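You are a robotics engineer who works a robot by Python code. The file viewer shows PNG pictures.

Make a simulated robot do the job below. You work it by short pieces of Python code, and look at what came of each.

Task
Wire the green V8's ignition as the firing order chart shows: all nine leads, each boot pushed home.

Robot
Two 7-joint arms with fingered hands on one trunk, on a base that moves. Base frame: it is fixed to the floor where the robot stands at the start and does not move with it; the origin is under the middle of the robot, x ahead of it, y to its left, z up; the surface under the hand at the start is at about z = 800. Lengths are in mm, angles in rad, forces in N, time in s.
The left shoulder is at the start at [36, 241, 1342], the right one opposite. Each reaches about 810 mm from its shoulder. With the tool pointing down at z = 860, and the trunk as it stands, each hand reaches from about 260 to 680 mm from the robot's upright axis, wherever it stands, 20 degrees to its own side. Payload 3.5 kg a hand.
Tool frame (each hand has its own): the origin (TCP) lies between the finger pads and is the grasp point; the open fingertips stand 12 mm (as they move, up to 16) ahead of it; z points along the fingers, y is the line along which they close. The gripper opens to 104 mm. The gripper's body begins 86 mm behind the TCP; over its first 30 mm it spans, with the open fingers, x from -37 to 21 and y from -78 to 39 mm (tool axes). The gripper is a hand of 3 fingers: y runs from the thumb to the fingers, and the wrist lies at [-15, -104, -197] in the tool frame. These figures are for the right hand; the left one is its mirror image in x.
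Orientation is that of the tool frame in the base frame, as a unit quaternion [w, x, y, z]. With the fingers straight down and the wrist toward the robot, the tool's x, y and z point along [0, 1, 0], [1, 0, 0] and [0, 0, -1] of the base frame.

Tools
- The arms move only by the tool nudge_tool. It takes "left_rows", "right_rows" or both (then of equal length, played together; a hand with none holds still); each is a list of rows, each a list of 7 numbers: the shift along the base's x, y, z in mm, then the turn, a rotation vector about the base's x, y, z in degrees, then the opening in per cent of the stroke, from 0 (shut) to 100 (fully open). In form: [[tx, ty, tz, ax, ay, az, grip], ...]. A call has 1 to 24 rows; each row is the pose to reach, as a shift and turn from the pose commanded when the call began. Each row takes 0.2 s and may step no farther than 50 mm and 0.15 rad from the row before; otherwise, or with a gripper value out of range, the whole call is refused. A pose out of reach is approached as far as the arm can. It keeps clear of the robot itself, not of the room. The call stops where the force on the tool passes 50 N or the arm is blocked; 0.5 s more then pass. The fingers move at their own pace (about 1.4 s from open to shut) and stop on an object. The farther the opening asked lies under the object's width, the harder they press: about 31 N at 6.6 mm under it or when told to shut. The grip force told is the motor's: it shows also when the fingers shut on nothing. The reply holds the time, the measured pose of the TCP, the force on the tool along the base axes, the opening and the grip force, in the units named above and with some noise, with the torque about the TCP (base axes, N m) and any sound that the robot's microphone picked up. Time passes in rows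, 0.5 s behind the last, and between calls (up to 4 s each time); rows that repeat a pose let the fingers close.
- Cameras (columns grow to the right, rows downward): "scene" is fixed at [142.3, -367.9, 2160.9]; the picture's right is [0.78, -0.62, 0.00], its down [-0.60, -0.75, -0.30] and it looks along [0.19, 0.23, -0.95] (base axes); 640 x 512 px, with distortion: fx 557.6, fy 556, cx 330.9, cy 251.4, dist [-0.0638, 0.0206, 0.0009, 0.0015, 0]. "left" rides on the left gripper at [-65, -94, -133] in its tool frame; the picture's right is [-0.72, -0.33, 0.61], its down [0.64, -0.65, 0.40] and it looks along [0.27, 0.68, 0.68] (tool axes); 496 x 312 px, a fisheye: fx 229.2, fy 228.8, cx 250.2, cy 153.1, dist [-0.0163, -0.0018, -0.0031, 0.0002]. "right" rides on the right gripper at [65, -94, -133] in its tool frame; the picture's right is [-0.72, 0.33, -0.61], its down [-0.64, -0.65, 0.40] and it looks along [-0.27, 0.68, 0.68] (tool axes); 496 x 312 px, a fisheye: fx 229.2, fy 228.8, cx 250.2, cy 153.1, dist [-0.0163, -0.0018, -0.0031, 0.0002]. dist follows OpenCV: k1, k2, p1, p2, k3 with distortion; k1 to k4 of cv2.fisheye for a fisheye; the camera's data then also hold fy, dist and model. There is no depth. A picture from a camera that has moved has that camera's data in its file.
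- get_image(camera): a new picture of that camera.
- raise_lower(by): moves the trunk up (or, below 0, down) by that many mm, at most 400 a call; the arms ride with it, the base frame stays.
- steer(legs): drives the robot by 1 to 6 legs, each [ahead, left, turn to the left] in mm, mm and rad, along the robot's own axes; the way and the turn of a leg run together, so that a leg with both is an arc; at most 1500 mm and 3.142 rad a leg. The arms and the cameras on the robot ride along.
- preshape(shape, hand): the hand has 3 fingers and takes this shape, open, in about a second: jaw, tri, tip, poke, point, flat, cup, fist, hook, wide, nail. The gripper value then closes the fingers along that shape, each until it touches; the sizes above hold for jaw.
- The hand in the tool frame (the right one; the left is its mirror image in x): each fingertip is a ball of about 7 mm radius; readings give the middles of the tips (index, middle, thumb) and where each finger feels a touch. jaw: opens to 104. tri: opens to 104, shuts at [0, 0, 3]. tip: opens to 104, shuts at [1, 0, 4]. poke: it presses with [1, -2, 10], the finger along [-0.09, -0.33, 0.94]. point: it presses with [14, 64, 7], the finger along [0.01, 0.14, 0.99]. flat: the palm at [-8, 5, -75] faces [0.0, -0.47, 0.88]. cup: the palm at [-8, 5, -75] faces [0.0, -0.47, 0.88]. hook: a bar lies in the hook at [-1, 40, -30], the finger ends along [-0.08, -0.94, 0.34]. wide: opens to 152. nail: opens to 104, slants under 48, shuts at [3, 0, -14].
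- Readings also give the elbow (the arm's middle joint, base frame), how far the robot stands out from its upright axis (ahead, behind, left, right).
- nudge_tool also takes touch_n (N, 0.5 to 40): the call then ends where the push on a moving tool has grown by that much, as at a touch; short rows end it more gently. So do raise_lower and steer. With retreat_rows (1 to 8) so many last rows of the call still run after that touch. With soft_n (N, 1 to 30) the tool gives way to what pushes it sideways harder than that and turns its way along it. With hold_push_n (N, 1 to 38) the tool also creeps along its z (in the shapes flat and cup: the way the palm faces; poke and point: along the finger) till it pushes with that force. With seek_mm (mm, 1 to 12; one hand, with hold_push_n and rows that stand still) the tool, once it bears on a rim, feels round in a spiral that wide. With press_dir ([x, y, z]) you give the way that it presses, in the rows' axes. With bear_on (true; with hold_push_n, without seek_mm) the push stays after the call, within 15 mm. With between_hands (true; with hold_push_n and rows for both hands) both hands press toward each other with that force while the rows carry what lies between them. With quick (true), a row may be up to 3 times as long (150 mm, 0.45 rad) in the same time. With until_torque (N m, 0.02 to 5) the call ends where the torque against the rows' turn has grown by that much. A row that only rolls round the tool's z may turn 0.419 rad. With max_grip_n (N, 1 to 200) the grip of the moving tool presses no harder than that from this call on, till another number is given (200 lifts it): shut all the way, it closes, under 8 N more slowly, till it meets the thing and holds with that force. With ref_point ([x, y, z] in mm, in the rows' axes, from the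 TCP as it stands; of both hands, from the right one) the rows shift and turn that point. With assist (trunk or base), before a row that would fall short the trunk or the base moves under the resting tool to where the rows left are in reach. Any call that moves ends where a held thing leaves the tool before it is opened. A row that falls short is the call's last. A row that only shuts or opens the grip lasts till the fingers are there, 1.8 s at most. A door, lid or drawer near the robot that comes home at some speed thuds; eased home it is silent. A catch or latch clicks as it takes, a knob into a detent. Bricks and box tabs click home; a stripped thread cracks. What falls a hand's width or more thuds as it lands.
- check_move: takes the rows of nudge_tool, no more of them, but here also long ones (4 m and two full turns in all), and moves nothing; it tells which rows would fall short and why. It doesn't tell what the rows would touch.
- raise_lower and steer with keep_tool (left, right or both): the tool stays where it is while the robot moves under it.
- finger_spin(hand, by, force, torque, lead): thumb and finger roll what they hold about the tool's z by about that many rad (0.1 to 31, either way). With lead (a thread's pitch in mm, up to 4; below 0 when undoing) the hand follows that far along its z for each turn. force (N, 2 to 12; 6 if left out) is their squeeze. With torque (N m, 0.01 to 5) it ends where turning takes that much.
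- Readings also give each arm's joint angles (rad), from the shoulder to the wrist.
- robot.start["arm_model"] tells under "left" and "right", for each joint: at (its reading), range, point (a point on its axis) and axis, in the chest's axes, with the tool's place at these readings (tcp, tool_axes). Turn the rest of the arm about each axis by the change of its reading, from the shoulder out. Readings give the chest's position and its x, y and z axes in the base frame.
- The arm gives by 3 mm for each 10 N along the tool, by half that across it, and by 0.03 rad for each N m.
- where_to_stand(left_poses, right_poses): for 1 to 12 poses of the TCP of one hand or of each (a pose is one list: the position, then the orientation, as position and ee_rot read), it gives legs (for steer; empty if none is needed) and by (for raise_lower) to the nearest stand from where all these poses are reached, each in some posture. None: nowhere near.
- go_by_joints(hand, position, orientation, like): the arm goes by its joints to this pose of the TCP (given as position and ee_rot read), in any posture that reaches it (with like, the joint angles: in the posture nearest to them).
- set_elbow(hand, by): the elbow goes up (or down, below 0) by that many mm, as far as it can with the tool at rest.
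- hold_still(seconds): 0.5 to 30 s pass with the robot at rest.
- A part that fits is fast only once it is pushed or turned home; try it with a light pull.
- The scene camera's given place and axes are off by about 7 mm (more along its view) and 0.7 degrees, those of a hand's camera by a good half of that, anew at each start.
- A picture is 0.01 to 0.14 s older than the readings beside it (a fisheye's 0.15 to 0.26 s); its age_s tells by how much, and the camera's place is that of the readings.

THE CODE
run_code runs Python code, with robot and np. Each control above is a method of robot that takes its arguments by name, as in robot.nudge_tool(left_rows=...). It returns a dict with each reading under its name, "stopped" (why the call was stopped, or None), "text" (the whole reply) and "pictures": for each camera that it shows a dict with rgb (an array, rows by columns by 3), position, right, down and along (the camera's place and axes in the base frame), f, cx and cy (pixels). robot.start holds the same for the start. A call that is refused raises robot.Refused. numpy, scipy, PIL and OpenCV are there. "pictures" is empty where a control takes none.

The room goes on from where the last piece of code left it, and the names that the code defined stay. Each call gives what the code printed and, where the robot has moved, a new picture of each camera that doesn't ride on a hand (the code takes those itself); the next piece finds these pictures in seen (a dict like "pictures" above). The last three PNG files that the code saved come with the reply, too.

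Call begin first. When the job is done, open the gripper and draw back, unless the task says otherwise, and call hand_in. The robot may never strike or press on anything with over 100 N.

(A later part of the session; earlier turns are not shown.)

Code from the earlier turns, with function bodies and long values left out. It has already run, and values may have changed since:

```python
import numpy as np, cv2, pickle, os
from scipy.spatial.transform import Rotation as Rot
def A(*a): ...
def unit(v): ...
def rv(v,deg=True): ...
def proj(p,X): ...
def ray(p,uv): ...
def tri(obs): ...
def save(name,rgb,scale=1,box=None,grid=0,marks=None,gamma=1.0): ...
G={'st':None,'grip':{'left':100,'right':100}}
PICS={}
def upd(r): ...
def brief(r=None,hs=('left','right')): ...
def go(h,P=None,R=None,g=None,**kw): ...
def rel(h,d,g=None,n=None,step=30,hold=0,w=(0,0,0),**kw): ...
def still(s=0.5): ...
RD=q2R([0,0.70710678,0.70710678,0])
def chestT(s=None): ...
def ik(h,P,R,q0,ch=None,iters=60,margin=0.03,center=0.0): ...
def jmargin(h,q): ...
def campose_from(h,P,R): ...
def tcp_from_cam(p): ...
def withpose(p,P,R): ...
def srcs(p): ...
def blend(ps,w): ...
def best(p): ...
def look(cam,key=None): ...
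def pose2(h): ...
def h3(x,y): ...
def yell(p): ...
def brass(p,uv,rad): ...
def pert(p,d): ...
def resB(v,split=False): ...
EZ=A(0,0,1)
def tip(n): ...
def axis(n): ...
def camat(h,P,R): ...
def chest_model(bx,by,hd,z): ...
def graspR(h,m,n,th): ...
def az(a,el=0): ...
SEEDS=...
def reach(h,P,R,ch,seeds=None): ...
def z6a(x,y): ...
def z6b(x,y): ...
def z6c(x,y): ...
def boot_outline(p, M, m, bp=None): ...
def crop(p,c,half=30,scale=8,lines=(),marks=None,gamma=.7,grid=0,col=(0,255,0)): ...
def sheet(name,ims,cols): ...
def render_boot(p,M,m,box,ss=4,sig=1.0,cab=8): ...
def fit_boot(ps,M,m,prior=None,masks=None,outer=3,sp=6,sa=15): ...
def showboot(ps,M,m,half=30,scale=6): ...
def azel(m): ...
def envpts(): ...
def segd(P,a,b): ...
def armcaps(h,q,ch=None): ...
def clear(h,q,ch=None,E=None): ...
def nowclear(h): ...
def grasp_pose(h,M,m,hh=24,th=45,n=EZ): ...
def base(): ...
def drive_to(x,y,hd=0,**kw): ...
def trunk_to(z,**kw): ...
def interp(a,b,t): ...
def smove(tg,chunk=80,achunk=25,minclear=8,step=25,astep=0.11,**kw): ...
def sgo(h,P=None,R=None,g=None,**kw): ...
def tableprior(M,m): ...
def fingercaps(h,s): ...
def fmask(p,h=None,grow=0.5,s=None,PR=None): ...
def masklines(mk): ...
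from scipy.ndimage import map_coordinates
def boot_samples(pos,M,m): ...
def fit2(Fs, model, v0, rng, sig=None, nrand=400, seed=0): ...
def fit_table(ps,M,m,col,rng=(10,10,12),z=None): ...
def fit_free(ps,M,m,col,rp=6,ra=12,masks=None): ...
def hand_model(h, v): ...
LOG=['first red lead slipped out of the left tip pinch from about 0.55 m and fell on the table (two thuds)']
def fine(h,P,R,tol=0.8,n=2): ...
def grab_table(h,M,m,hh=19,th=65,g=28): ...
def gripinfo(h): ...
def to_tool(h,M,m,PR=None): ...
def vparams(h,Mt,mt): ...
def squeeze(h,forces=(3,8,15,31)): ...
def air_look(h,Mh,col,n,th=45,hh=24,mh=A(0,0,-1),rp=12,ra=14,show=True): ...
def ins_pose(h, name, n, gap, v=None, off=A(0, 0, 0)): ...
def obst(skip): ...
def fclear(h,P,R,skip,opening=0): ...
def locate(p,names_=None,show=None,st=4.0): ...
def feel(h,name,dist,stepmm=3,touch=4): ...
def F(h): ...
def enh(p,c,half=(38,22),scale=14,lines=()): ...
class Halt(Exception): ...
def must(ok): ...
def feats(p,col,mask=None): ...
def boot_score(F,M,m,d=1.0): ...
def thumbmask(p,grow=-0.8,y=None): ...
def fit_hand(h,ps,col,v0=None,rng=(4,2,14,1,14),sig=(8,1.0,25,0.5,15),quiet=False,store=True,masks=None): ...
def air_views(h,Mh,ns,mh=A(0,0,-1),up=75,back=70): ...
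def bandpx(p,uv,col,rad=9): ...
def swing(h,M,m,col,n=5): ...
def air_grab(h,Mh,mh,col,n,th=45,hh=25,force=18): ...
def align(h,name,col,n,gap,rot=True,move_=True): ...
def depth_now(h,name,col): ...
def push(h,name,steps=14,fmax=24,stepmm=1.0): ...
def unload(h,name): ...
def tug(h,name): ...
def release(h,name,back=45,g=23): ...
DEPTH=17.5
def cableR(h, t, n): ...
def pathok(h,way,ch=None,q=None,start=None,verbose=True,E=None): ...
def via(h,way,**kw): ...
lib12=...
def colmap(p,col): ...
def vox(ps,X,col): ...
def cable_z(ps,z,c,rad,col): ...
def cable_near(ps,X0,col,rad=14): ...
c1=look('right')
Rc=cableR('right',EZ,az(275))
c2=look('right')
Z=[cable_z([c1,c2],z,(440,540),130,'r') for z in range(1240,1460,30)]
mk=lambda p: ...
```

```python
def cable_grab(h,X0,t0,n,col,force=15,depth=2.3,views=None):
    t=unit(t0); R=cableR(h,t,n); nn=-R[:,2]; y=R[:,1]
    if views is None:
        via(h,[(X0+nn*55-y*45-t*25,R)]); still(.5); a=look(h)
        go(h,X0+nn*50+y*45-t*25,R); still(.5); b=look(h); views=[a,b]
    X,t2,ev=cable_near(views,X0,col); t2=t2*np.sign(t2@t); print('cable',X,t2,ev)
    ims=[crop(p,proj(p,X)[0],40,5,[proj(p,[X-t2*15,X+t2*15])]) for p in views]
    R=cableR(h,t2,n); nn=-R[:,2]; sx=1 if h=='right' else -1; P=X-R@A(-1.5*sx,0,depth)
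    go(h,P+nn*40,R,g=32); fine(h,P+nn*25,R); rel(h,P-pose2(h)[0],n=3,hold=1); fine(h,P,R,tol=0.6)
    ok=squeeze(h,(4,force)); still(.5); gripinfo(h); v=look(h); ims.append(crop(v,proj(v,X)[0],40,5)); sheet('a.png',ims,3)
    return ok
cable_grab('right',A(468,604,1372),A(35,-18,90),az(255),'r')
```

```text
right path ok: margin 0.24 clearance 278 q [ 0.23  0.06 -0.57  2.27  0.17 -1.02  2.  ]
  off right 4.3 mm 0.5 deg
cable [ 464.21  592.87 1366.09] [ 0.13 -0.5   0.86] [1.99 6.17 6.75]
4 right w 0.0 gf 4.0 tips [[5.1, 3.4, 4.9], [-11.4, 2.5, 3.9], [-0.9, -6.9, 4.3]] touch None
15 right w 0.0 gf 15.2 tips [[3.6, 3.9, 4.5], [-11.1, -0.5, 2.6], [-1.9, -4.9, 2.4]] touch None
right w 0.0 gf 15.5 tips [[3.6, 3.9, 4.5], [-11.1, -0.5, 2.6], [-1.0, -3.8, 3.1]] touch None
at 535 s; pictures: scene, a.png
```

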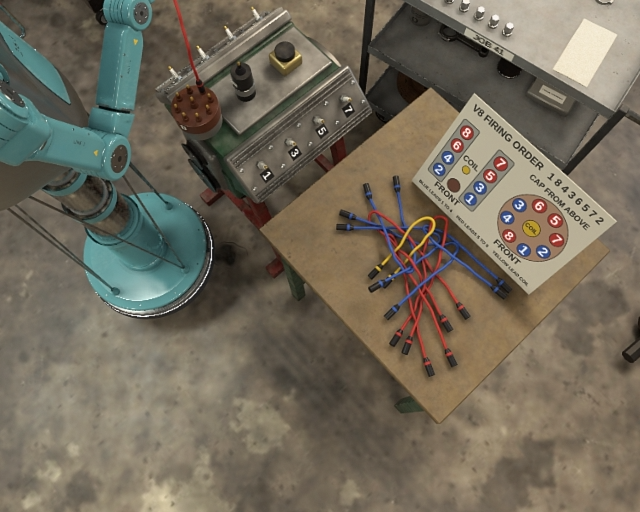

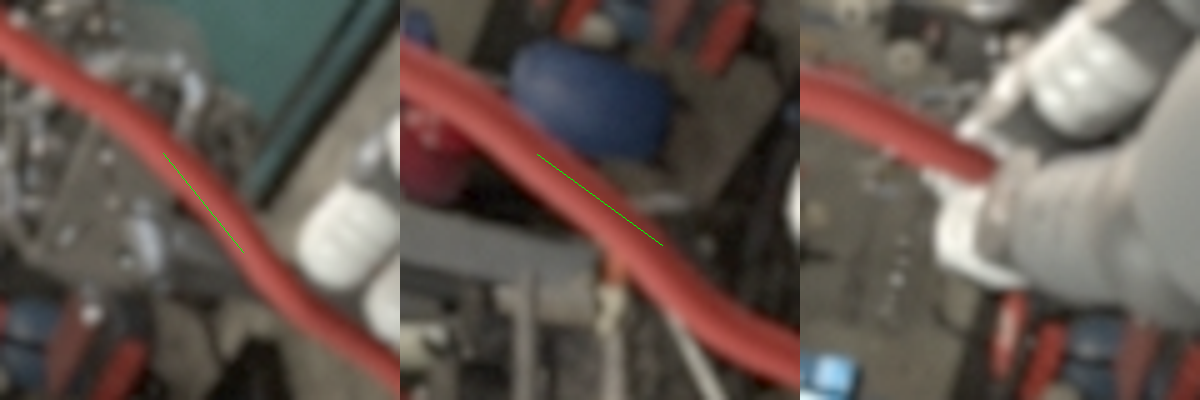

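```python
lib13=r'''
def line2d(p,uv,col,rad,wpx,d0=None):
    if '_c'+col not in p: p['_c'+col]=colmap(p,col)
    c=p['_c'+col]; yy,xx=np.mgrid[:c.shape[0],:c.shape[1]]; bst=None
    # best strip of the cable's width near uv
    angs=np.radians(np.arange(0,180,4)) if d0 is None else np.arctan2(d0[1],d0[0])+np.radians(np.arange(-32,33,4))
    s=np.linspace(-rad,rad,13); S=lambda P:map_coordinates(c,P.reshape(-1,2)[:,::-1].T,order=1).reshape(P.shape[:-1])
    for a in angs:
        d=A(np.cos(a),np.sin(a)); n=A(-d[1],d[0]); o=np.arange(-rad*.8,rad*.8,0.7)
        B=A(uv)+o[:,None,None]*n+s[None,:,None]*d
        sc=(S(B)+S(B+n*wpx*.28)+S(B-n*wpx*.28)).mean(1)/3-0.5*(S(B+n*(wpx*.5+2))+S(B-n*(wpx*.5+2))).mean(1)*0.7-0.15*(o/rad)**2
        i=sc.argmax()
        if bst is None or sc[i]>bst[0]: bst=(sc[i],A(uv)+o[i]*n,d)
    _,u,d=bst
    for it in range(2):
        n=A(-d[1],d[0]); o=np.arange(-wpx*.5-2,wpx*.5+2.01,.25); W=S(u+s[:,None,None]*d+o[None,:,None]*n); ws=W.sum(1); ce=(W*o).sum(1)/(ws+1e-9)
        ok=np.abs(ws-np.median(ws))<0.25*np.median(ws)
        k=np.polyfit(s[ok],ce[ok],1); u=u+n*k[1]; d=unit(d+n*k[0])
    return u,d,bst[0]
def cable_line(ps,X0,col,t0=None,half=13):
    X=A(X0); t=t0
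    for it in range(3):
        Ns=[];bs=[];sc=[]
        for p in ps:
            dist=np.linalg.norm(X-p['position']); k=p['f']/dist; uv=proj(p,X)[0]
            d0=None if t is None else proj(p,X+t*5)[0]-uv
            u,d,s=line2d(p,uv,col,half*k,8*k,d0); N=unit(np.cross(ray(p,u-d*5),ray(p,u+d*5))); Ns.append(N); bs.append(N@p['position']); sc.append(round(float(s),2))
        Ns=np.array(Ns); bs=np.array(bs); U,sv,Vt=np.linalg.svd(Ns); tn=Vt[2]; t=tn*np.sign(tn@(t if t is not None else tn))
        X=np.linalg.lstsq(np.vstack([Ns,t]),np.r_[bs,t@A(X0)],rcond=None)[0]
    return X,t,dict(sc=sc,cond=round(float(sv[1]/sv[0]),2),res=(Ns@X-bs).round(1))
'''
open('lib13.py','w').write(lib13); exec(lib13)
ks=[k for k in PICS if k[0]=='p' and PICS[k]['cam']=='right']; a,b=PICS[ks[-3]],PICS[ks[-2]]
print(cable_line([a,b],A(466,598,1368),'r',unit([35,-18,90])),cable_line([a,b,c1,c2],A(466,598,1368),'r',unit([35,-18,90])))
def cable_grab(h,X0,t0,n,col,force=15,depth=2.5,views=None,g=32):
    t=unit(t0); R=cableR(h,t,n); nn=-R[:,2]; y=R[:,1]
    if views is None:
        via(h,[(X0+nn*50-y*45-t*25,R)]); still(.5); a=look(h)
        go(h,X0+nn*45+y*55-t*25,R); still(.5); b=look(h); views=[a,b]
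    X,t2,ev=cable_line(views,X0,col,t); print('cable',X,t2,ev)
    ims=[crop(p,proj(p,X)[0],40,5,[proj(p,[X-t2*15,X+t2*15])]) for p in views]
    R=cableR(h,t2,n); nn=-R[:,2]; sx=1 if h=='right' else -1; P=X-R@A(-1.5*sx,0,depth)
    go(h,P+nn*40,R,g=g); fine(h,P+nn*25,R); rel(h,P-pose2(h)[0],n=3,hold=1); fine(h,P,R,tol=0.6)
    still(.5); v=look(h); ims.append(crop(v,proj(v,X)[0],40,5,[proj(v,[X-t2*15,X+t2*15])]))
    ok=squeeze(h,(4,force)); still(.5); gripinfo(h); v=look(h); ims.append(crop(v,proj(v,X)[0],40,5)); sheet('a.png',ims,4)
    return ok
rel('right',(0,0,0),g=40,hold=1,max_grip_n=200); rel('right',-pose2('right')[1][:,2]*50); still(3)
cable_grab('right',A(468,602,1370),A(35,-18,90),az(255),'r')
```

```text
(array([ 457.9 ,  587.26, 1366.93]), array([ 0.36, -0.36,  0.86]), {'sc': [0.98, 0.74], 'cond': 0.2, 'res': array([-0.,  0.])}) (array([ 459.6 ,  589.25, 1366.69]), array([ 0.33, -0.36,  0.87]), {'sc': [0.98, 0.74, 0.95, 0.9], 'cond': 0.29, 'res': array([-0.7,  0.3,  1.7, -1.5])})
right path ok: margin 0.25 clearance 286 q [ 0.34  0.19 -0.68  2.26  0.12 -0.99  2.22]
cable [ 455.6  578.9 1370.3] [ 0.5  -0.25  0.83] {'sc': [0.98, 0.94], 'cond': 0.22, 'res': array([0., 0.])}
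4 right w 0.1 gf 3.5 tips [[6.0, 4.9, 5.0], [-12.1, 6.8, 4.6], [0.2, -12.8, 4.7]] touch None
15 right w 0.1 gf 15.0 tips [[6.8, 4.6, 5.1], [-10.8, 4.5, 3.7], [1.3, -11.4, 5.3]] touch None
right w 0.1 gf 14.9 tips [[6.7, 6.1, 4.9], [-10.9, 2.3, 4.0], [1.3, -11.4, 5.3]] touch None
at 554 s; pictures: scene, a.png
```

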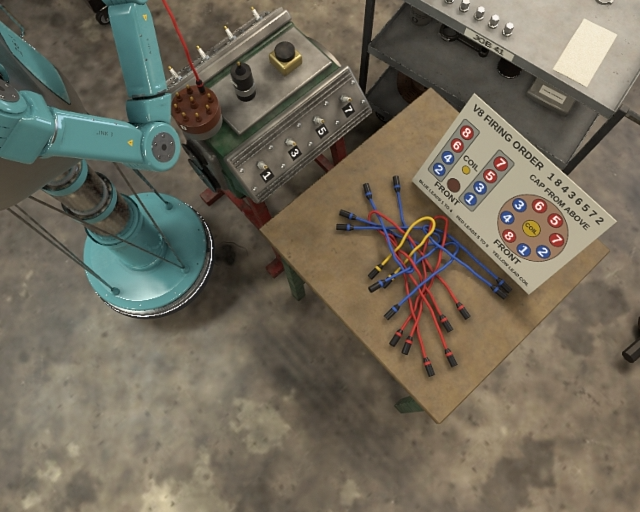

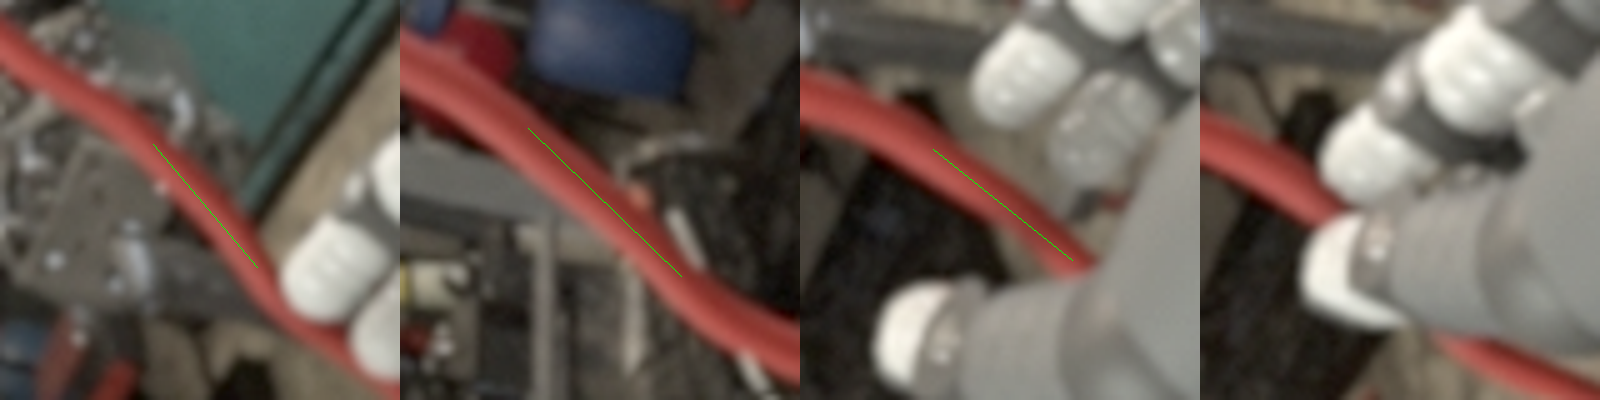

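```python
v0=look('right'); rel('right',-pose2('right')[1][:,2]*20,n=3,hold=2); v1=look('right'); gripinfo('right'); print(F('right'))
sheet('a.png',[crop(p,(235,190),(70,50),5) for p in (v0,v1)],2)
```

```text
right w 0.1 gf 14.8 tips [[6.7, 6.1, 4.9], [-10.9, 2.3, 4.0], [1.3, -11.4, 5.3]] touch None
[0.58 0.33 0.99]
at 555 s; pictures: scene, a.png
```

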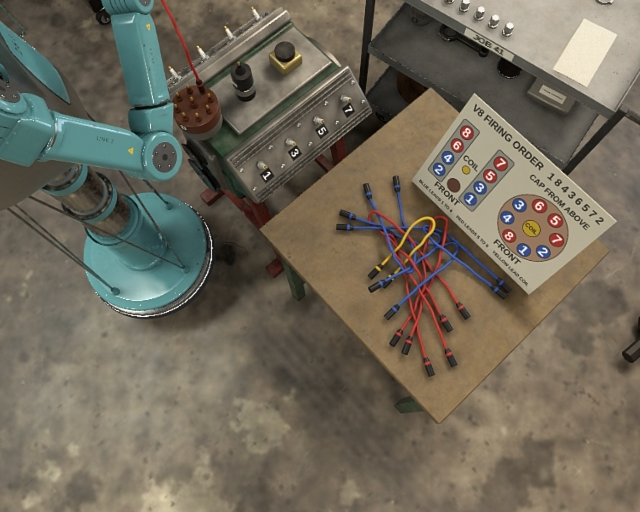

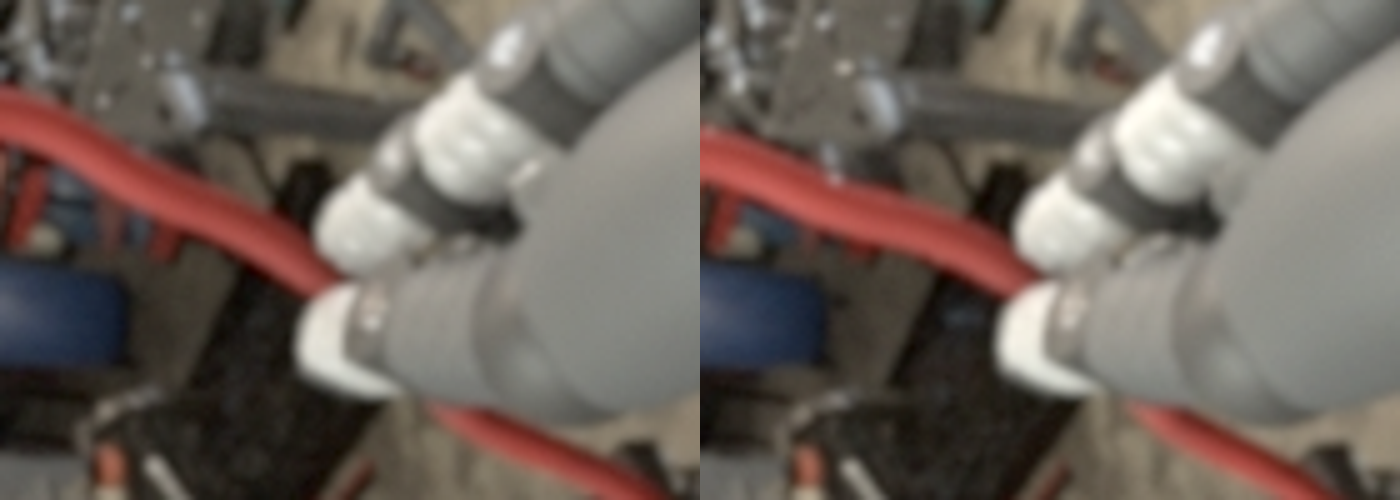

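```python
def cabled(h):
    ft=A(G['st'][h+'_fingertips']); s=(ft[0,1]+ft[1,1])/2-ft[2,1] if G['st'][h+'_shape']=='jaw' else ft[0,1]-ft[2,1]; print(h,'tip spread %.1f'%s,'gf',G['st'][h+'_grip_force']); return s
a0=pose2('right'); R1=rv((0,-20,0))@rv((15,0,0))@RD; b0=(A(450,550,1300),R1)
pathok('right',[b0]); pathok('left',[(A(490,680,1490),None),(A(470,730,1330),None)])
must(smove({'right':interp(a0,b0,.5),'left':(A(490,675,1480),None)},step=12)); cabled('right')
must(smove({'right':b0,'left':(A(470,715,1320),None)},step=12)); cabled('right'); still(.5)
v1=look('right'); v2=look('left'); save('r.png',np.hstack([v2['rgb'],v1['rgb']]),1.7)
```

```text
right path ok: margin 0.37 clearance 293 q [ 1.12  0.27 -1.23  2.02  0.25 -1.6   1.45]
left path ok: margin 0.69 clearance 492 q [ 0.46  0.84 -0.2   1.8   1.61 -0.95  0.68]
  off left 4.4 mm 0.2 deg
right tip spread 14.2 gf 15.0
right tip spread 14.2 gf 14.5
at 564 s; pictures: scene, r.png
```

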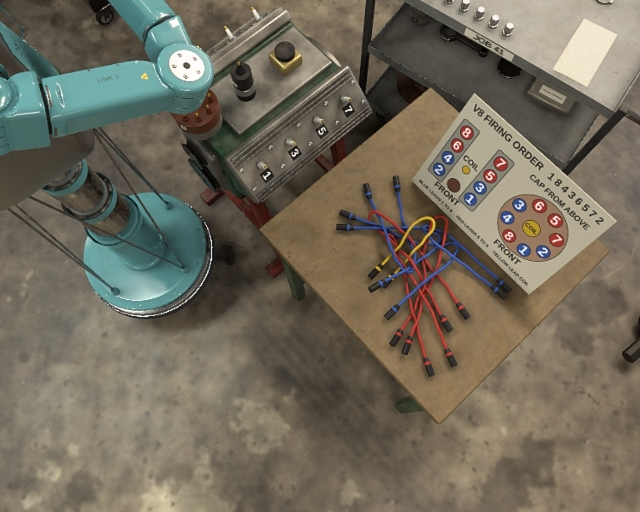

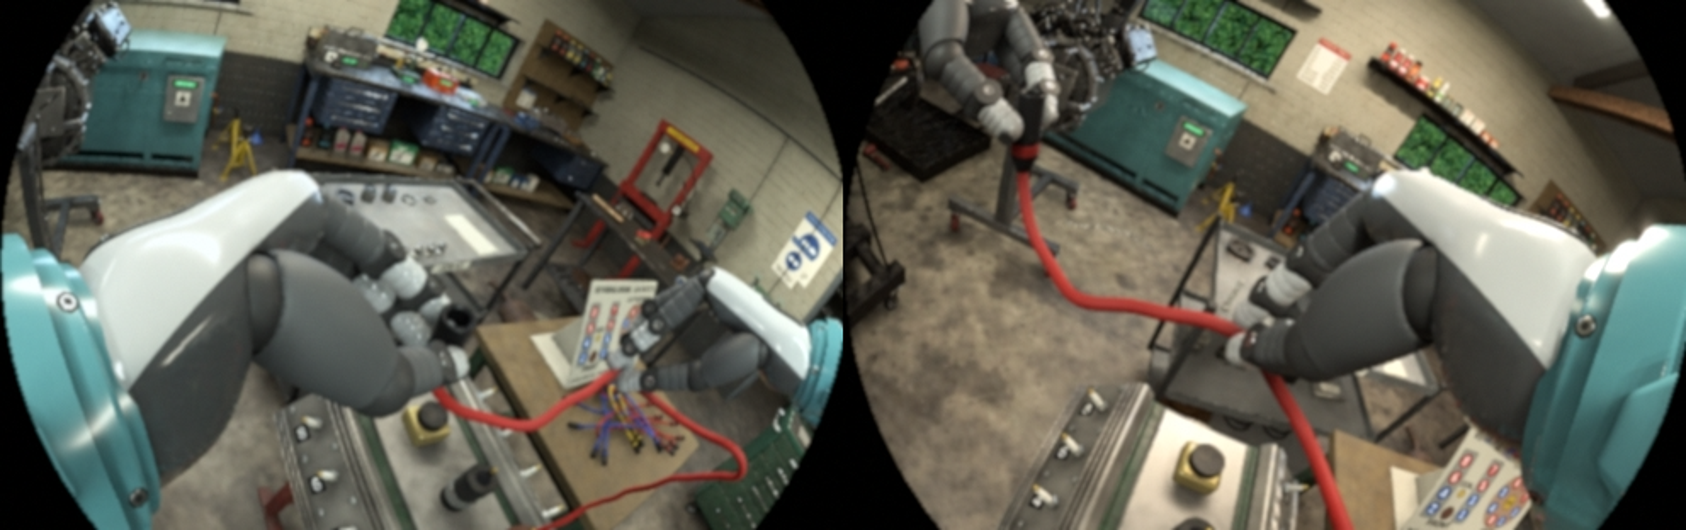

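```python
must(sgo('left',A(470,715,1230),None,step=12))
r=rel('left',(0,0,0),g=45,hold=1,max_grip_n=200); print(r.get('heard')); must(sgo('left',A(450,800,1260),None)); cabled('right')
upd(robot.preshape(shape='tip',hand='left')); G['grip']['left']=36
via('left',[(A(420,830,1180),rv((-50,0,-15))@RD)]); still(2)
v1=look('right'); v2=look('left'); sheet('r.png',[np.array(save(None,v['rgb'],1.7,grid=20)) for v in (v2,v1)],2)
```

```text
None
right tip spread 14.1 gf 15.0
left path ok: margin 0.77 clearance 416 q [ 0.22  0.76  0.05  1.46  1.74 -1.23 -0.19]
at 576 s; pictures: scene, r.png
```

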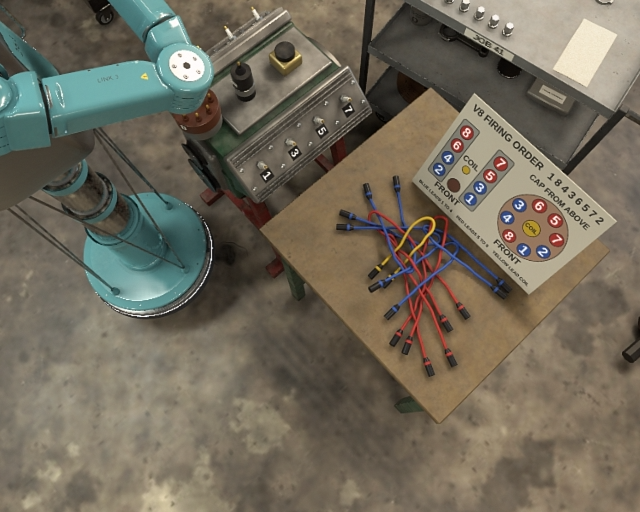

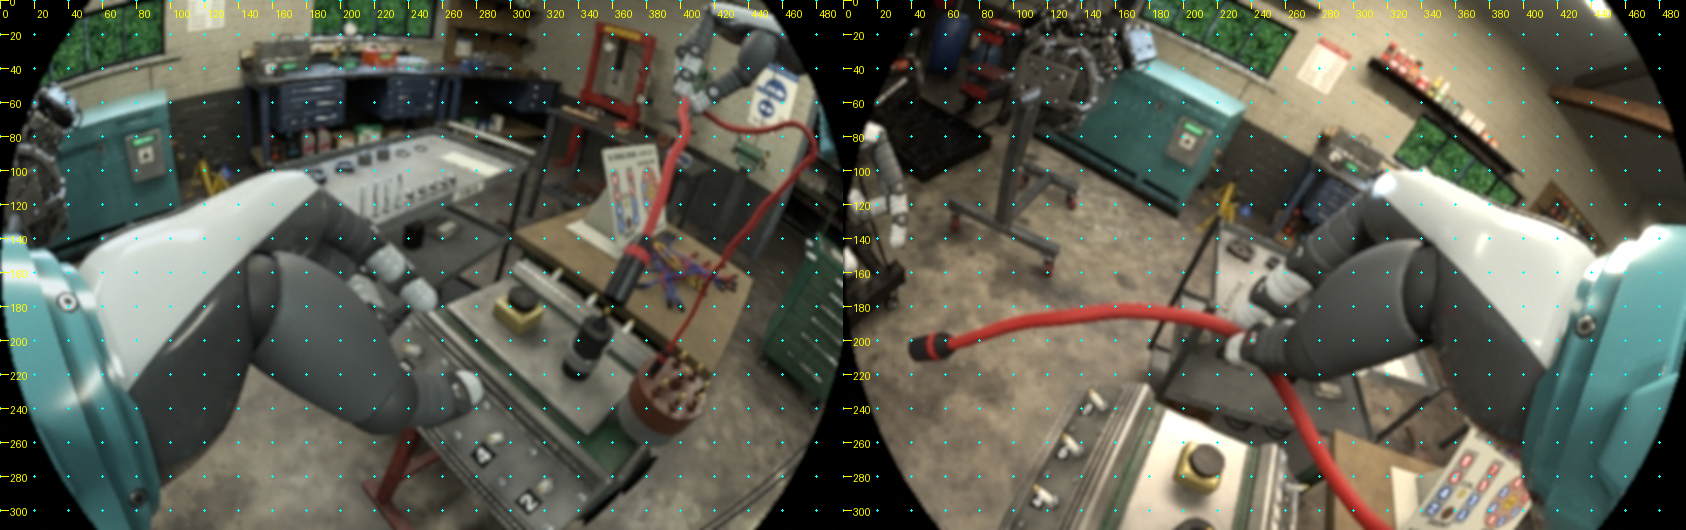

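```python
def boot_from(obsB,obsM,col,rp=4,ra=14):
    B,e=tri(obsB); Mo,e2=tri(obsM); m=unit(Mo-B); ps=[o[0] for o in obsB]
    M,m,s=fit_free(ps,B+m*30.5,m,col,rp=rp,ra=ra); print('boot',M,azel(m),'score %.1f'%s,np.abs(e).max().round(1)); return M,m
Mh,mh=boot_from([(v2,(372,149)),(v1,(53,203))],[(v2,(363.5,174)),(v1,(42,204))],'r')
sheet('a.png',showboot([v2,v1],Mh,mh,30,6),2)
def ring(m,k=12):
    m=unit(m); a=unit(A(-1,0,0)+m*m[0]); b=np.cross(m,a)
    return [(d,a*np.cos(np.radians(d))+b*np.sin(np.radians(d))) for d in range(-120,121,30)]
for d,n in ring(mh):
    P,R=grasp_pose('left',Mh,mh,25,45,n); r=reach('left',P,R,chestT()); print(d,n,None if r is None else (r[0],round(r[1],2)))
print('plug 6')
for st in [(-26,513,0,1472),(20,513,0,1342),(20,513,0,1242)]:
  for d,n in ring(-axis('p6')):
    P,R=ins_pose('left','p6',n,-DEPTH,v=(25,0,45,0,0)); ch=chest_model(*st); r=reach('left',P,R,ch)
    if r: print(st,d,n,r[0],round(r[1],2),clear('left',r[0],ch),fclear('left',P,R,'p6',4))
```

```text
boot [ 392.42  721.41 1182.41] (104.8, -43.0) score 35.5 1.9
-120 [ 0.49 -0.53 -0.69] None
-90 [-0.   -0.69 -0.72] (array([ 0.32, -0.22, -0.66,  1.37, -1.53, -1.76, -0.29]), np.float64(0.18))
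-60 [-0.49 -0.67 -0.56] (array([ 0.2 , -0.09, -0.71,  1.83, -1.15, -1.66, -0.82]), np.float64(0.31))
-30 [-0.85 -0.46 -0.25] (array([ 1.48,  0.43, -1.93,  2.12,  0.6 , -1.81,  0.15]), np.float64(0.2))
0 [-0.98 -0.13  0.13] (array([ 1.4 ,  0.69, -1.65,  2.16,  0.88, -1.51, -0.47]), np.float64(0.35))
30 [-0.85  0.23  0.47] (array([ 1.41,  0.76, -1.52,  1.95,  1.41, -1.4 , -1.13]), np.float64(0.57))
60 [-0.49  0.53  0.69] (array([ 1.43,  0.64, -1.51,  1.54,  1.84, -1.62, -1.75]), np.float64(0.39))
90 [-0.    0.69  0.72] (array([ 1.56,  0.34, -1.9 ,  0.97, -0.89,  1.89,  0.75]), np.float64(0.12))
120 [0.49 0.67 0.56] None
plug 6
(20, 513, 0, 1342) -120 [ 0.5  -0.6   0.63] [ 0.95  0.18 -1.15  0.82  0.59 -1.2   1.07] 0.58 {'upper': 295, 'fore': 178, 'wrist': 110, 'cam': 120, 'palm': 61} (52.5, 'p8')
(20, 513, 0, 1342) -90 [-0.   -0.71  0.71] [ 0.75  0.42 -1.17  1.28  0.22 -0.94  1.09] 0.82 {'upper': 312, 'fore': 152, 'wrist': 100, 'cam': 102, 'palm': 61} (54.1, 'p4')
(20, 513, 0, 1342) -60 [-0.5  -0.63  0.59] [ 0.54  0.52 -1.08  1.35 -0.3  -0.46  1.13] 0.93 {'upper': 333, 'fore': 121, 'wrist': 73, 'cam': 75, 'palm': 61} (41.0, 'p4')
(20, 513, 0, 1342) -30 [-0.86 -0.38  0.32] [ 0.27  0.29 -0.41  1.08 -0.82  0.39  0.81] 0.69 {'upper': 302, 'fore': 114, 'wrist': 65, 'cam': 40, 'palm': 61} (46.3, 'p4')
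(20, 513, 0, 1242) -120 [ 0.5  -0.6   0.63] [ 1.11  0.39 -1.21  1.31  0.73 -1.5   1.23] 0.51 {'upper': 263, 'fore': 178, 'wrist': 110, 'cam': 120, 'palm': 61} (52.5, 'p8')
(20, 513, 0, 1242) -90 [-0.   -0.71  0.71] [ 0.89  0.57 -1.14  1.68  0.34 -1.24  1.1 ] 0.77 {'upper': 282, 'fore': 152, 'wrist': 100, 'cam': 102, 'palm': 61} (54.1, 'p4')
(20, 513, 0, 1242) -60 [-0.5  -0.63  0.59] [ 0.7   0.73 -1.12  1.8  -0.05 -0.75  1.02] 0.72 {'upper': 322, 'fore': 121, 'wrist': 73, 'cam': 75, 'palm': 61} (41.0, 'p4')
(20, 513, 0, 1242) -30 [-0.86 -0.38  0.32] [ 0.39  0.7  -0.79  1.63 -0.62 -0.05  1.05] 0.88 {'upper': 329, 'fore': 114, 'wrist': 65, 'cam': 40, 'palm': 61} (46.3, 'p4')
(20, 513, 0, 1242) 0 [-1.   -0.03 -0.03] [ 0.34  0.47 -0.43  1.21 -0.68  0.8   0.58] 0.87 {'upper': 278, 'fore': 144, 'wrist': 82, 'cam': 86, 'palm': 55} (61.6, 'p4')
at 576 s; pictures: a.png
```

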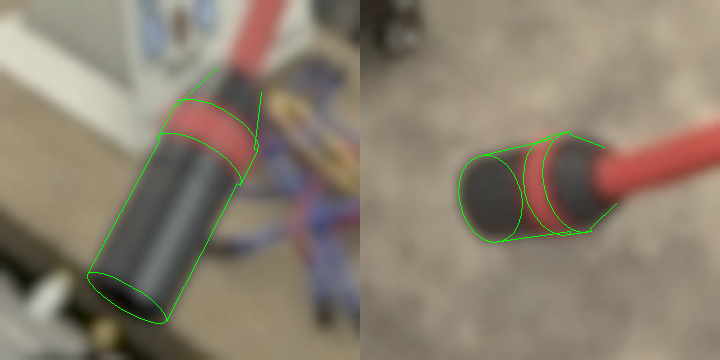

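```python
def other(h): return 'left' if h=='right' else 'right'
def armgap(q=None):
    q=q or {}; C={h:armcaps(h,q.get(h,G['st'][h+'_joint angles'])) for h in('left','right')}; bst=(999,)
    for k,(a,b,r) in C['left'].items():
        P=a+np.linspace(0,1,12)[:,None]*(b-a)
        for k2,(c,d,r2) in C['right'].items():
            x=segd(P,c,d).min()-r-r2
            if x<bst[0]: bst=(round(x),k,k2)
    return bst
n=dict(ring(mh))[30]
Pg,Rg=grasp_pose('left',Mh,mh,25,45,n)
r=pathok('left',[(A(350,830,1260),None),(Pg+n*70,Rg),(Pg,Rg)]); print(armgap({'left':r[0]}))
via('left',[(A(350,830,1260),None),(Pg+n*65,Rg)]); still(1); vl=look('left'); vr=look('right')
Mh,mh,s=fit_free([vl,vr],Mh,mh,'r',rp=5,ra=6); print(Mh,azel(mh),s,armgap())
sheet('a.png',showboot([vl,vr],Mh,mh,35,6),2)
```

```text
left path ok: margin 0.30 clearance 304 q [ 1.32  0.76 -1.4   1.95  1.37 -1.47 -1.15]
(57, 'wrist', 'cam')
left path ok: margin 0.31 clearance 340 q [ 1.3   0.88 -1.31  2.2   1.42 -1.56 -1.03]
  off left 5.1 mm 0.1 deg
[ 392.61  723.78 1178.51] (106.4, -42.2) 28.005645706499543 (53, 'wrist', 'cam')
at 586 s; pictures: scene, a.png
```

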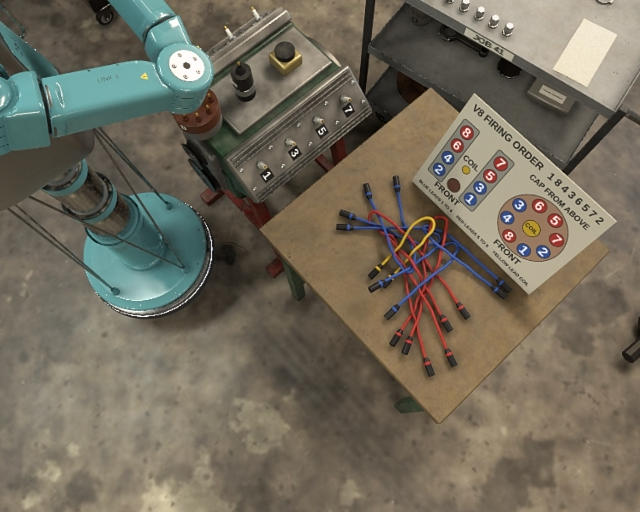

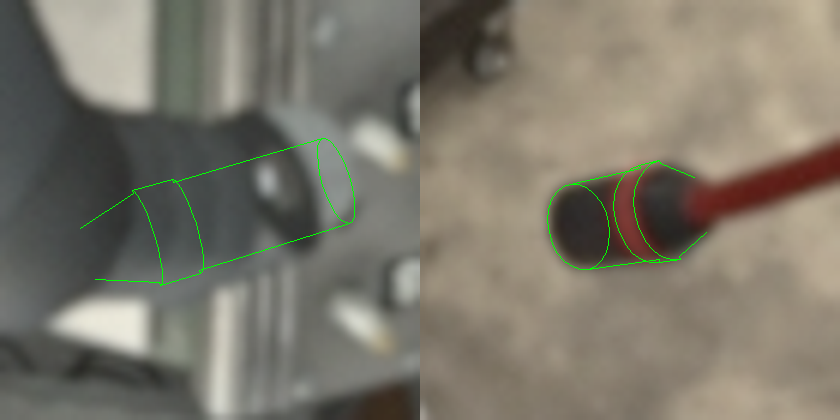

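```python
def air_grab(h,Mh,mh,col,n,th=45,hh=25,force=20,both=True,extra=()):
    Pg,Rg=grasp_pose(h,Mh,mh,hh=hh,th=th,n=n); nn=unit(n-mh*(mh@n))
    must(sgo(h,Pg+nn*50,Rg,g=36)); go(h,Pg+nn*20,Rg); fine(h,Pg+nn*20,Rg); rel(h,Pg-pose2(h)[0],n=3,hold=1); still(.5)
    v0=look(h); ps=[v0]+([look(other(h))] if both else [])+list(extra)
    ms=[thumbmask(v0)]+[fmask(p,h,grow=0,s=v0['st'],PR=(v0['P'],v0['R']))*(1 if i==0 and both else 0) for i,p in enumerate(ps[1:])]
    if both: ms[1]=ms[1]*0
    M,m,s=fit_free(ps,Mh,mh,col,rp=3,ra=4,masks=ms); print('boot',M,azel(m),'score %.1f'%s,'in tool',vparams(h,*to_tool(h,M,m,(v0['P'],v0['R']))))
    ims=showboot(ps[:2],M,m,35,5)
    Pg,Rg=grasp_pose(h,M,m,hh=hh,th=th,n=n); rel(h,Pg-v0['P'],w=np.degrees(Rot.from_matrix(Rg@v0['R'].T).as_rotvec()),hold=1)
    must(squeeze(h,(4,force))); still(.5); v=look(h)
    M,m,vv=fit_hand(h,[v],col,v0=(hh,0,th,0,0),rng=(4,2,6,1,4),sig=(6,1.2,6,.5,3))
    ims+=showboot([v],M,m,35,5); sheet('a.png',ims,3); return M,m
Mh,mh=A(392.4,721.4,1182.4),az(105,-43)
air_grab('left',Mh,mh,'r',n)
```

```text
boot [ 393.01  723.66 1181.13] (105.1, -42.1) score 21.6 in tool [26.69 -0.75 45.45 -0.22 -0.75]
4 left w 11.5 gf 4.3 tips [[-1.5, 12.1, 3.7], [9.1, -4.5, -52.0], [-0.2, -14.1, 2.9]] touch [[-1.1, 8.2, 4.2], None, [-0.4, -8.4, 2.8]]
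20 left w 9.4 gf 19.6 tips [[-1.5, 12.1, 3.7], [9.1, -2.0, -58.5], [-0.7, -13.0, 2.8]] touch [[-1.1, 8.6, 3.7], None, [-0.2, -8.2, 3.5]]
left in hand: hh,off,theta,y,yaw [25.71 -0.49 45.9   0.15 -0.91] score 31.1 touch [[-1.2, 8.5, 3.8], None, [-0.2, -7.7, 2.9]]
at 595 s; pictures: scene, a.png
```

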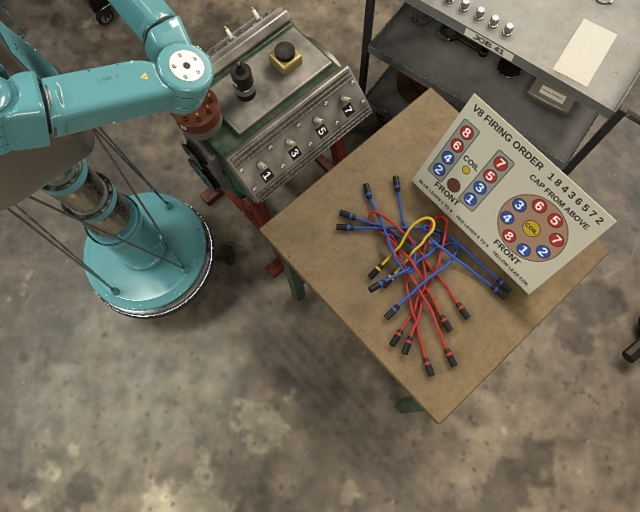

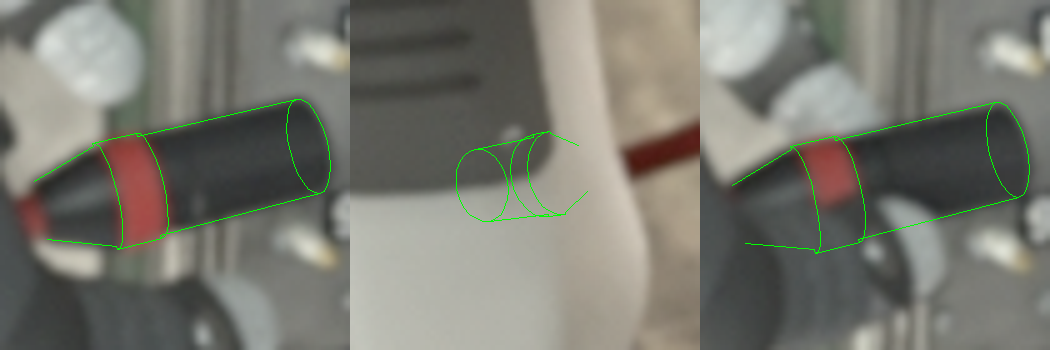

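```python
kl=[k for k in PICS if k[0]=='p' and PICS[k]['cam']=='left']
def pick(t,cam='left'): return [PICS[k] for k in PICS if k[0]=='p' and PICS[k]['cam']==cam and abs(PICS[k]['st']['time_s']-t)<0.7][0]
pa,pb=pick(137),pick(147)
for ua,ub in [((818/2,87/2),(668/1.7,266/1.7)),((829/2,119/2),(668/1.7,292/1.7)),((663/2,50/2),(566/1.7,182/1.7))]:
    X,e=tri([(pa,ua),(pb,ub)]); cp,cR=chestT(pa['st']); print(X,np.abs(e).max().round(1),'in chest',(X-cp)@cR,'ahead of base',X[0]-77)
cp,cR=chestT(pa['st'])
for u in [(850/2,265/2),(760/2,212/2),(660/2,125/2)]:
    r=ray(pa,u); t=(-85-pa['position'][1])/r[1]; X=pa['position']+r*t; print('silhouette at mid-plane',X,(X-cp)@cR)
```

```text
[205.34  -6.25 941.52] 1.2 in chest [ 110.42   79.17 -237.85] ahead of base 128.3428627861952
[210.29  12.25 926.66] 0.7 in chest [ 117.3    97.69 -251.89] ahead of base 133.28929676335594
[ 202.65 -192.29  913.05] 0.2 in chest [ 112.48 -106.88 -266.31] ahead of base 125.64601238449254
silhouette at mid-plane [-120.64  -85.    712.83] [-180.31   -0.96 -509.55]
silhouette at mid-plane [123.59 -85.   796.38] [  49.95    0.08 -392.89]
silhouette at mid-plane [265.55 -85.   872.78] [ 179.92    0.68 -297.51]
at 595 s; pictures: none, as the robot has not moved
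```

```python
NP=unit(A(-0.25,-0.69,0.68))
P,R=ins_pose('left','p6',NP,150); print(P)
a0=pose2('left'); b0=(A(500,700,1100),R)
pathok('left',[b0])
must(smove({'left':interp(a0,(A(500,720,1120),R),.5),'right':(A(510,530,1240),None)},step=12)); print(armgap())
must(smove({'left':(A(520,690,1100),R),'right':(A(570,500,1150),None)},step=12)); print(armgap()); cabled('right'); gripinfo('left')
v1=look('right'); v2=look('left'); fit_hand('left',[v2],'r'); save('r.png',np.hstack([v2['rgb'],v1['rgb']]),1.7)
```

```text
[556.67 784.51 974.27]
left path ok: margin 0.44 clearance 267 q [ 0.56  0.62 -0.85  1.76  0.2  -1.04  0.8 ]
(111, 'wrist', 'cam')
STOPPED: stopped in row 4 (left hand): the held thing left the tool; the commanded pose is now the measured one
  off right 4.2 mm 0.4 deg
ABORT []
Traceback (most recent call last):
  File "code87", line 7, in <module>
    must(smove({'left':(A(520,690,1100),R),'right':(A(570,500,1150),None)},step=12)); print(armgap()); cabled('right'); gripinfo('left')
    ~~~~^^^^^^^^^^^^^^^^^^^^^^^^^^^^^^^^^^^^^^^^^^^^^^^^^^^^^^^^^^^^^^^^^^^^^^^^^^^^
  File "code65", line 5, in must
    if ok is False or (isinstance(ok,dict) and ok.get('stopped')): raise Halt('stopped')
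                                                                   ^^^^^^^^^^^^^^^^^^^^^
Halt: stopped
at 602 s; pictures: scene
```

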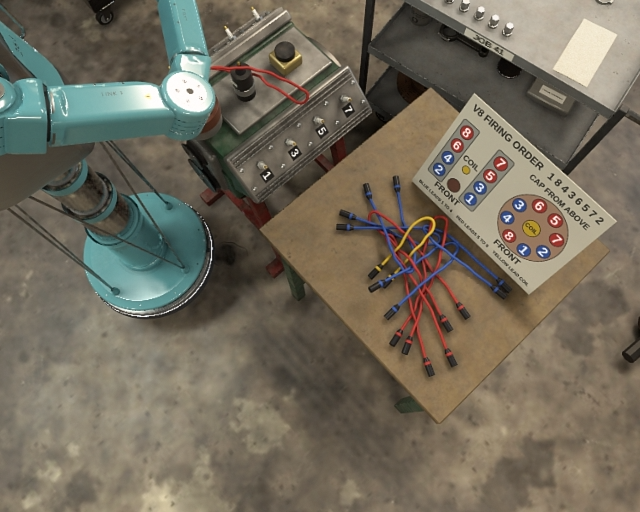

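```python
print(G['st'].get('heard')); brief(); cabled('right')
LOG.append('free end of lead 6 pulled out of both hands while turning it and fell about 0.2 m onto the engine')
rel('left',(0,0,0),g=36,max_grip_n=200); rel('right',(0,0,0),g=45,max_grip_n=200)
still(1); v1=look('right'); v2=look('left'); sheet('r.png',[np.array(save(None,v['rgb'],1.7,grid=20)) for v in (v2,v1)],2)
```

```text
None
L [ 497.2  699.8 1121.2] F [0.0, -0.3, 0.3] T [-0.01, 0.02, 0.0] w 0.0 gf 0.0 q [0.532, 0.557, -0.661, 1.773, 0.443, -1.108, 0.195]
R [ 550.8  506.2 1178.5] F [0.8, 0.2, 0.5] T [-0.03, 0.01, 0.0] w 0.1 gf 14.7 q [1.049, 0.356, -1.349, 1.573, 0.176, -1.038, 1.457]
  t 602.1 stopped stopped in row 4 (left hand): the held thing left the tool; the commanded pose is now the measured one base [-25.8, 513.3, 0.008] chest [-19.7, 511.9, 1470.8] {"left joints allow a turn about the tool's z of": [2.269, -3.142], "right joints allow a turn about the tool's z of": [1.92, -2.094], 'stopped in row 4 (left hand)': 'the held thing left the tool; the commanded pose is now the measured one'}
right tip spread 4.3 gf 14.7
at 608 s; pictures: scene, r.png
```

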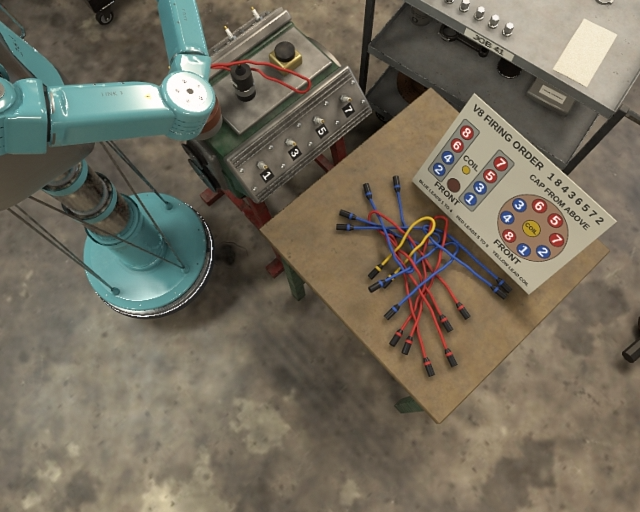

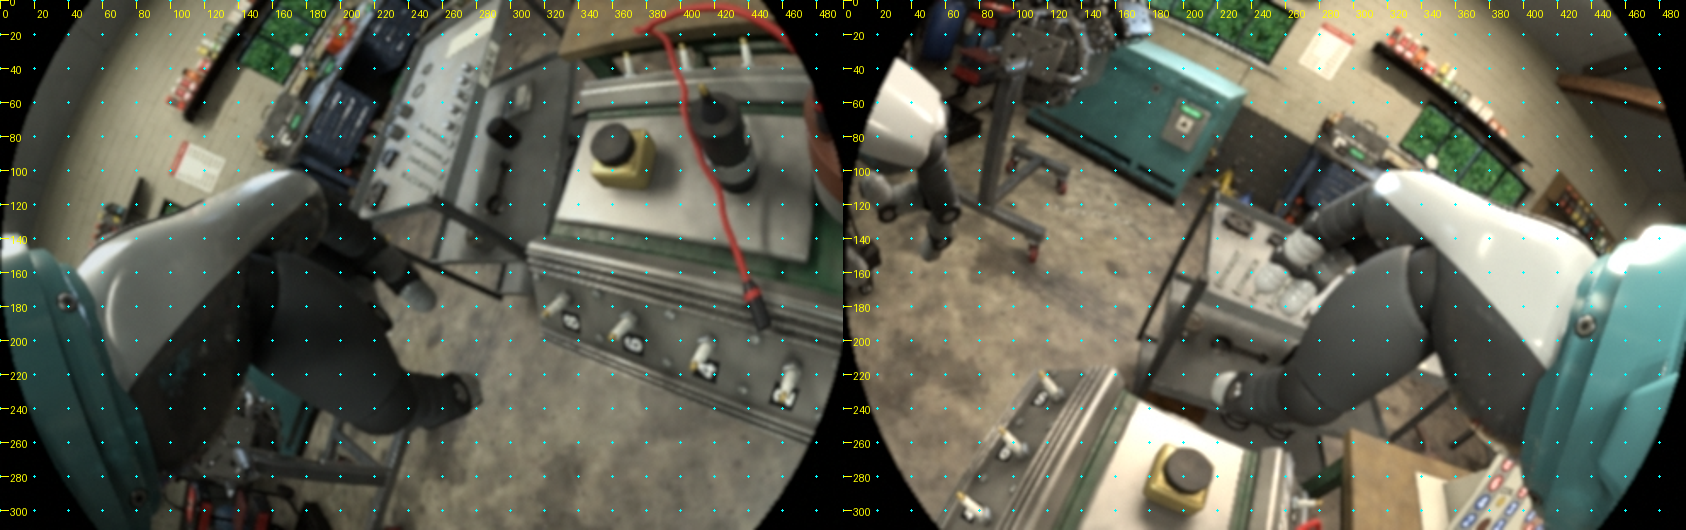

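```python
v2a=v2
upd(robot.preshape(shape='tip',hand='right')); G['grip']['right']=36
via('right',[(A(520,450,1260),None),(A(420,250,1180),RD)])
via('left',[(A(480,720,1000),rv((-10,0,-10))@RD)]); still(.5); v2=look('left'); S=look('scene')
save('l.png',v2['rgb'],3,grid=20); save('s.png',S['rgb'],6,(160,20,340,140),grid=10)
```

```text
right path ok: margin 0.37 clearance 292 q [ 1.02  1.11 -1.25  2.14  0.69 -1.22  1.12]
left path ok: margin 0.84 clearance 217 q [ 0.4   0.49 -0.59  1.42  0.6  -0.84  0.31]
at 618 s; pictures: scene, l.png, s.png
```

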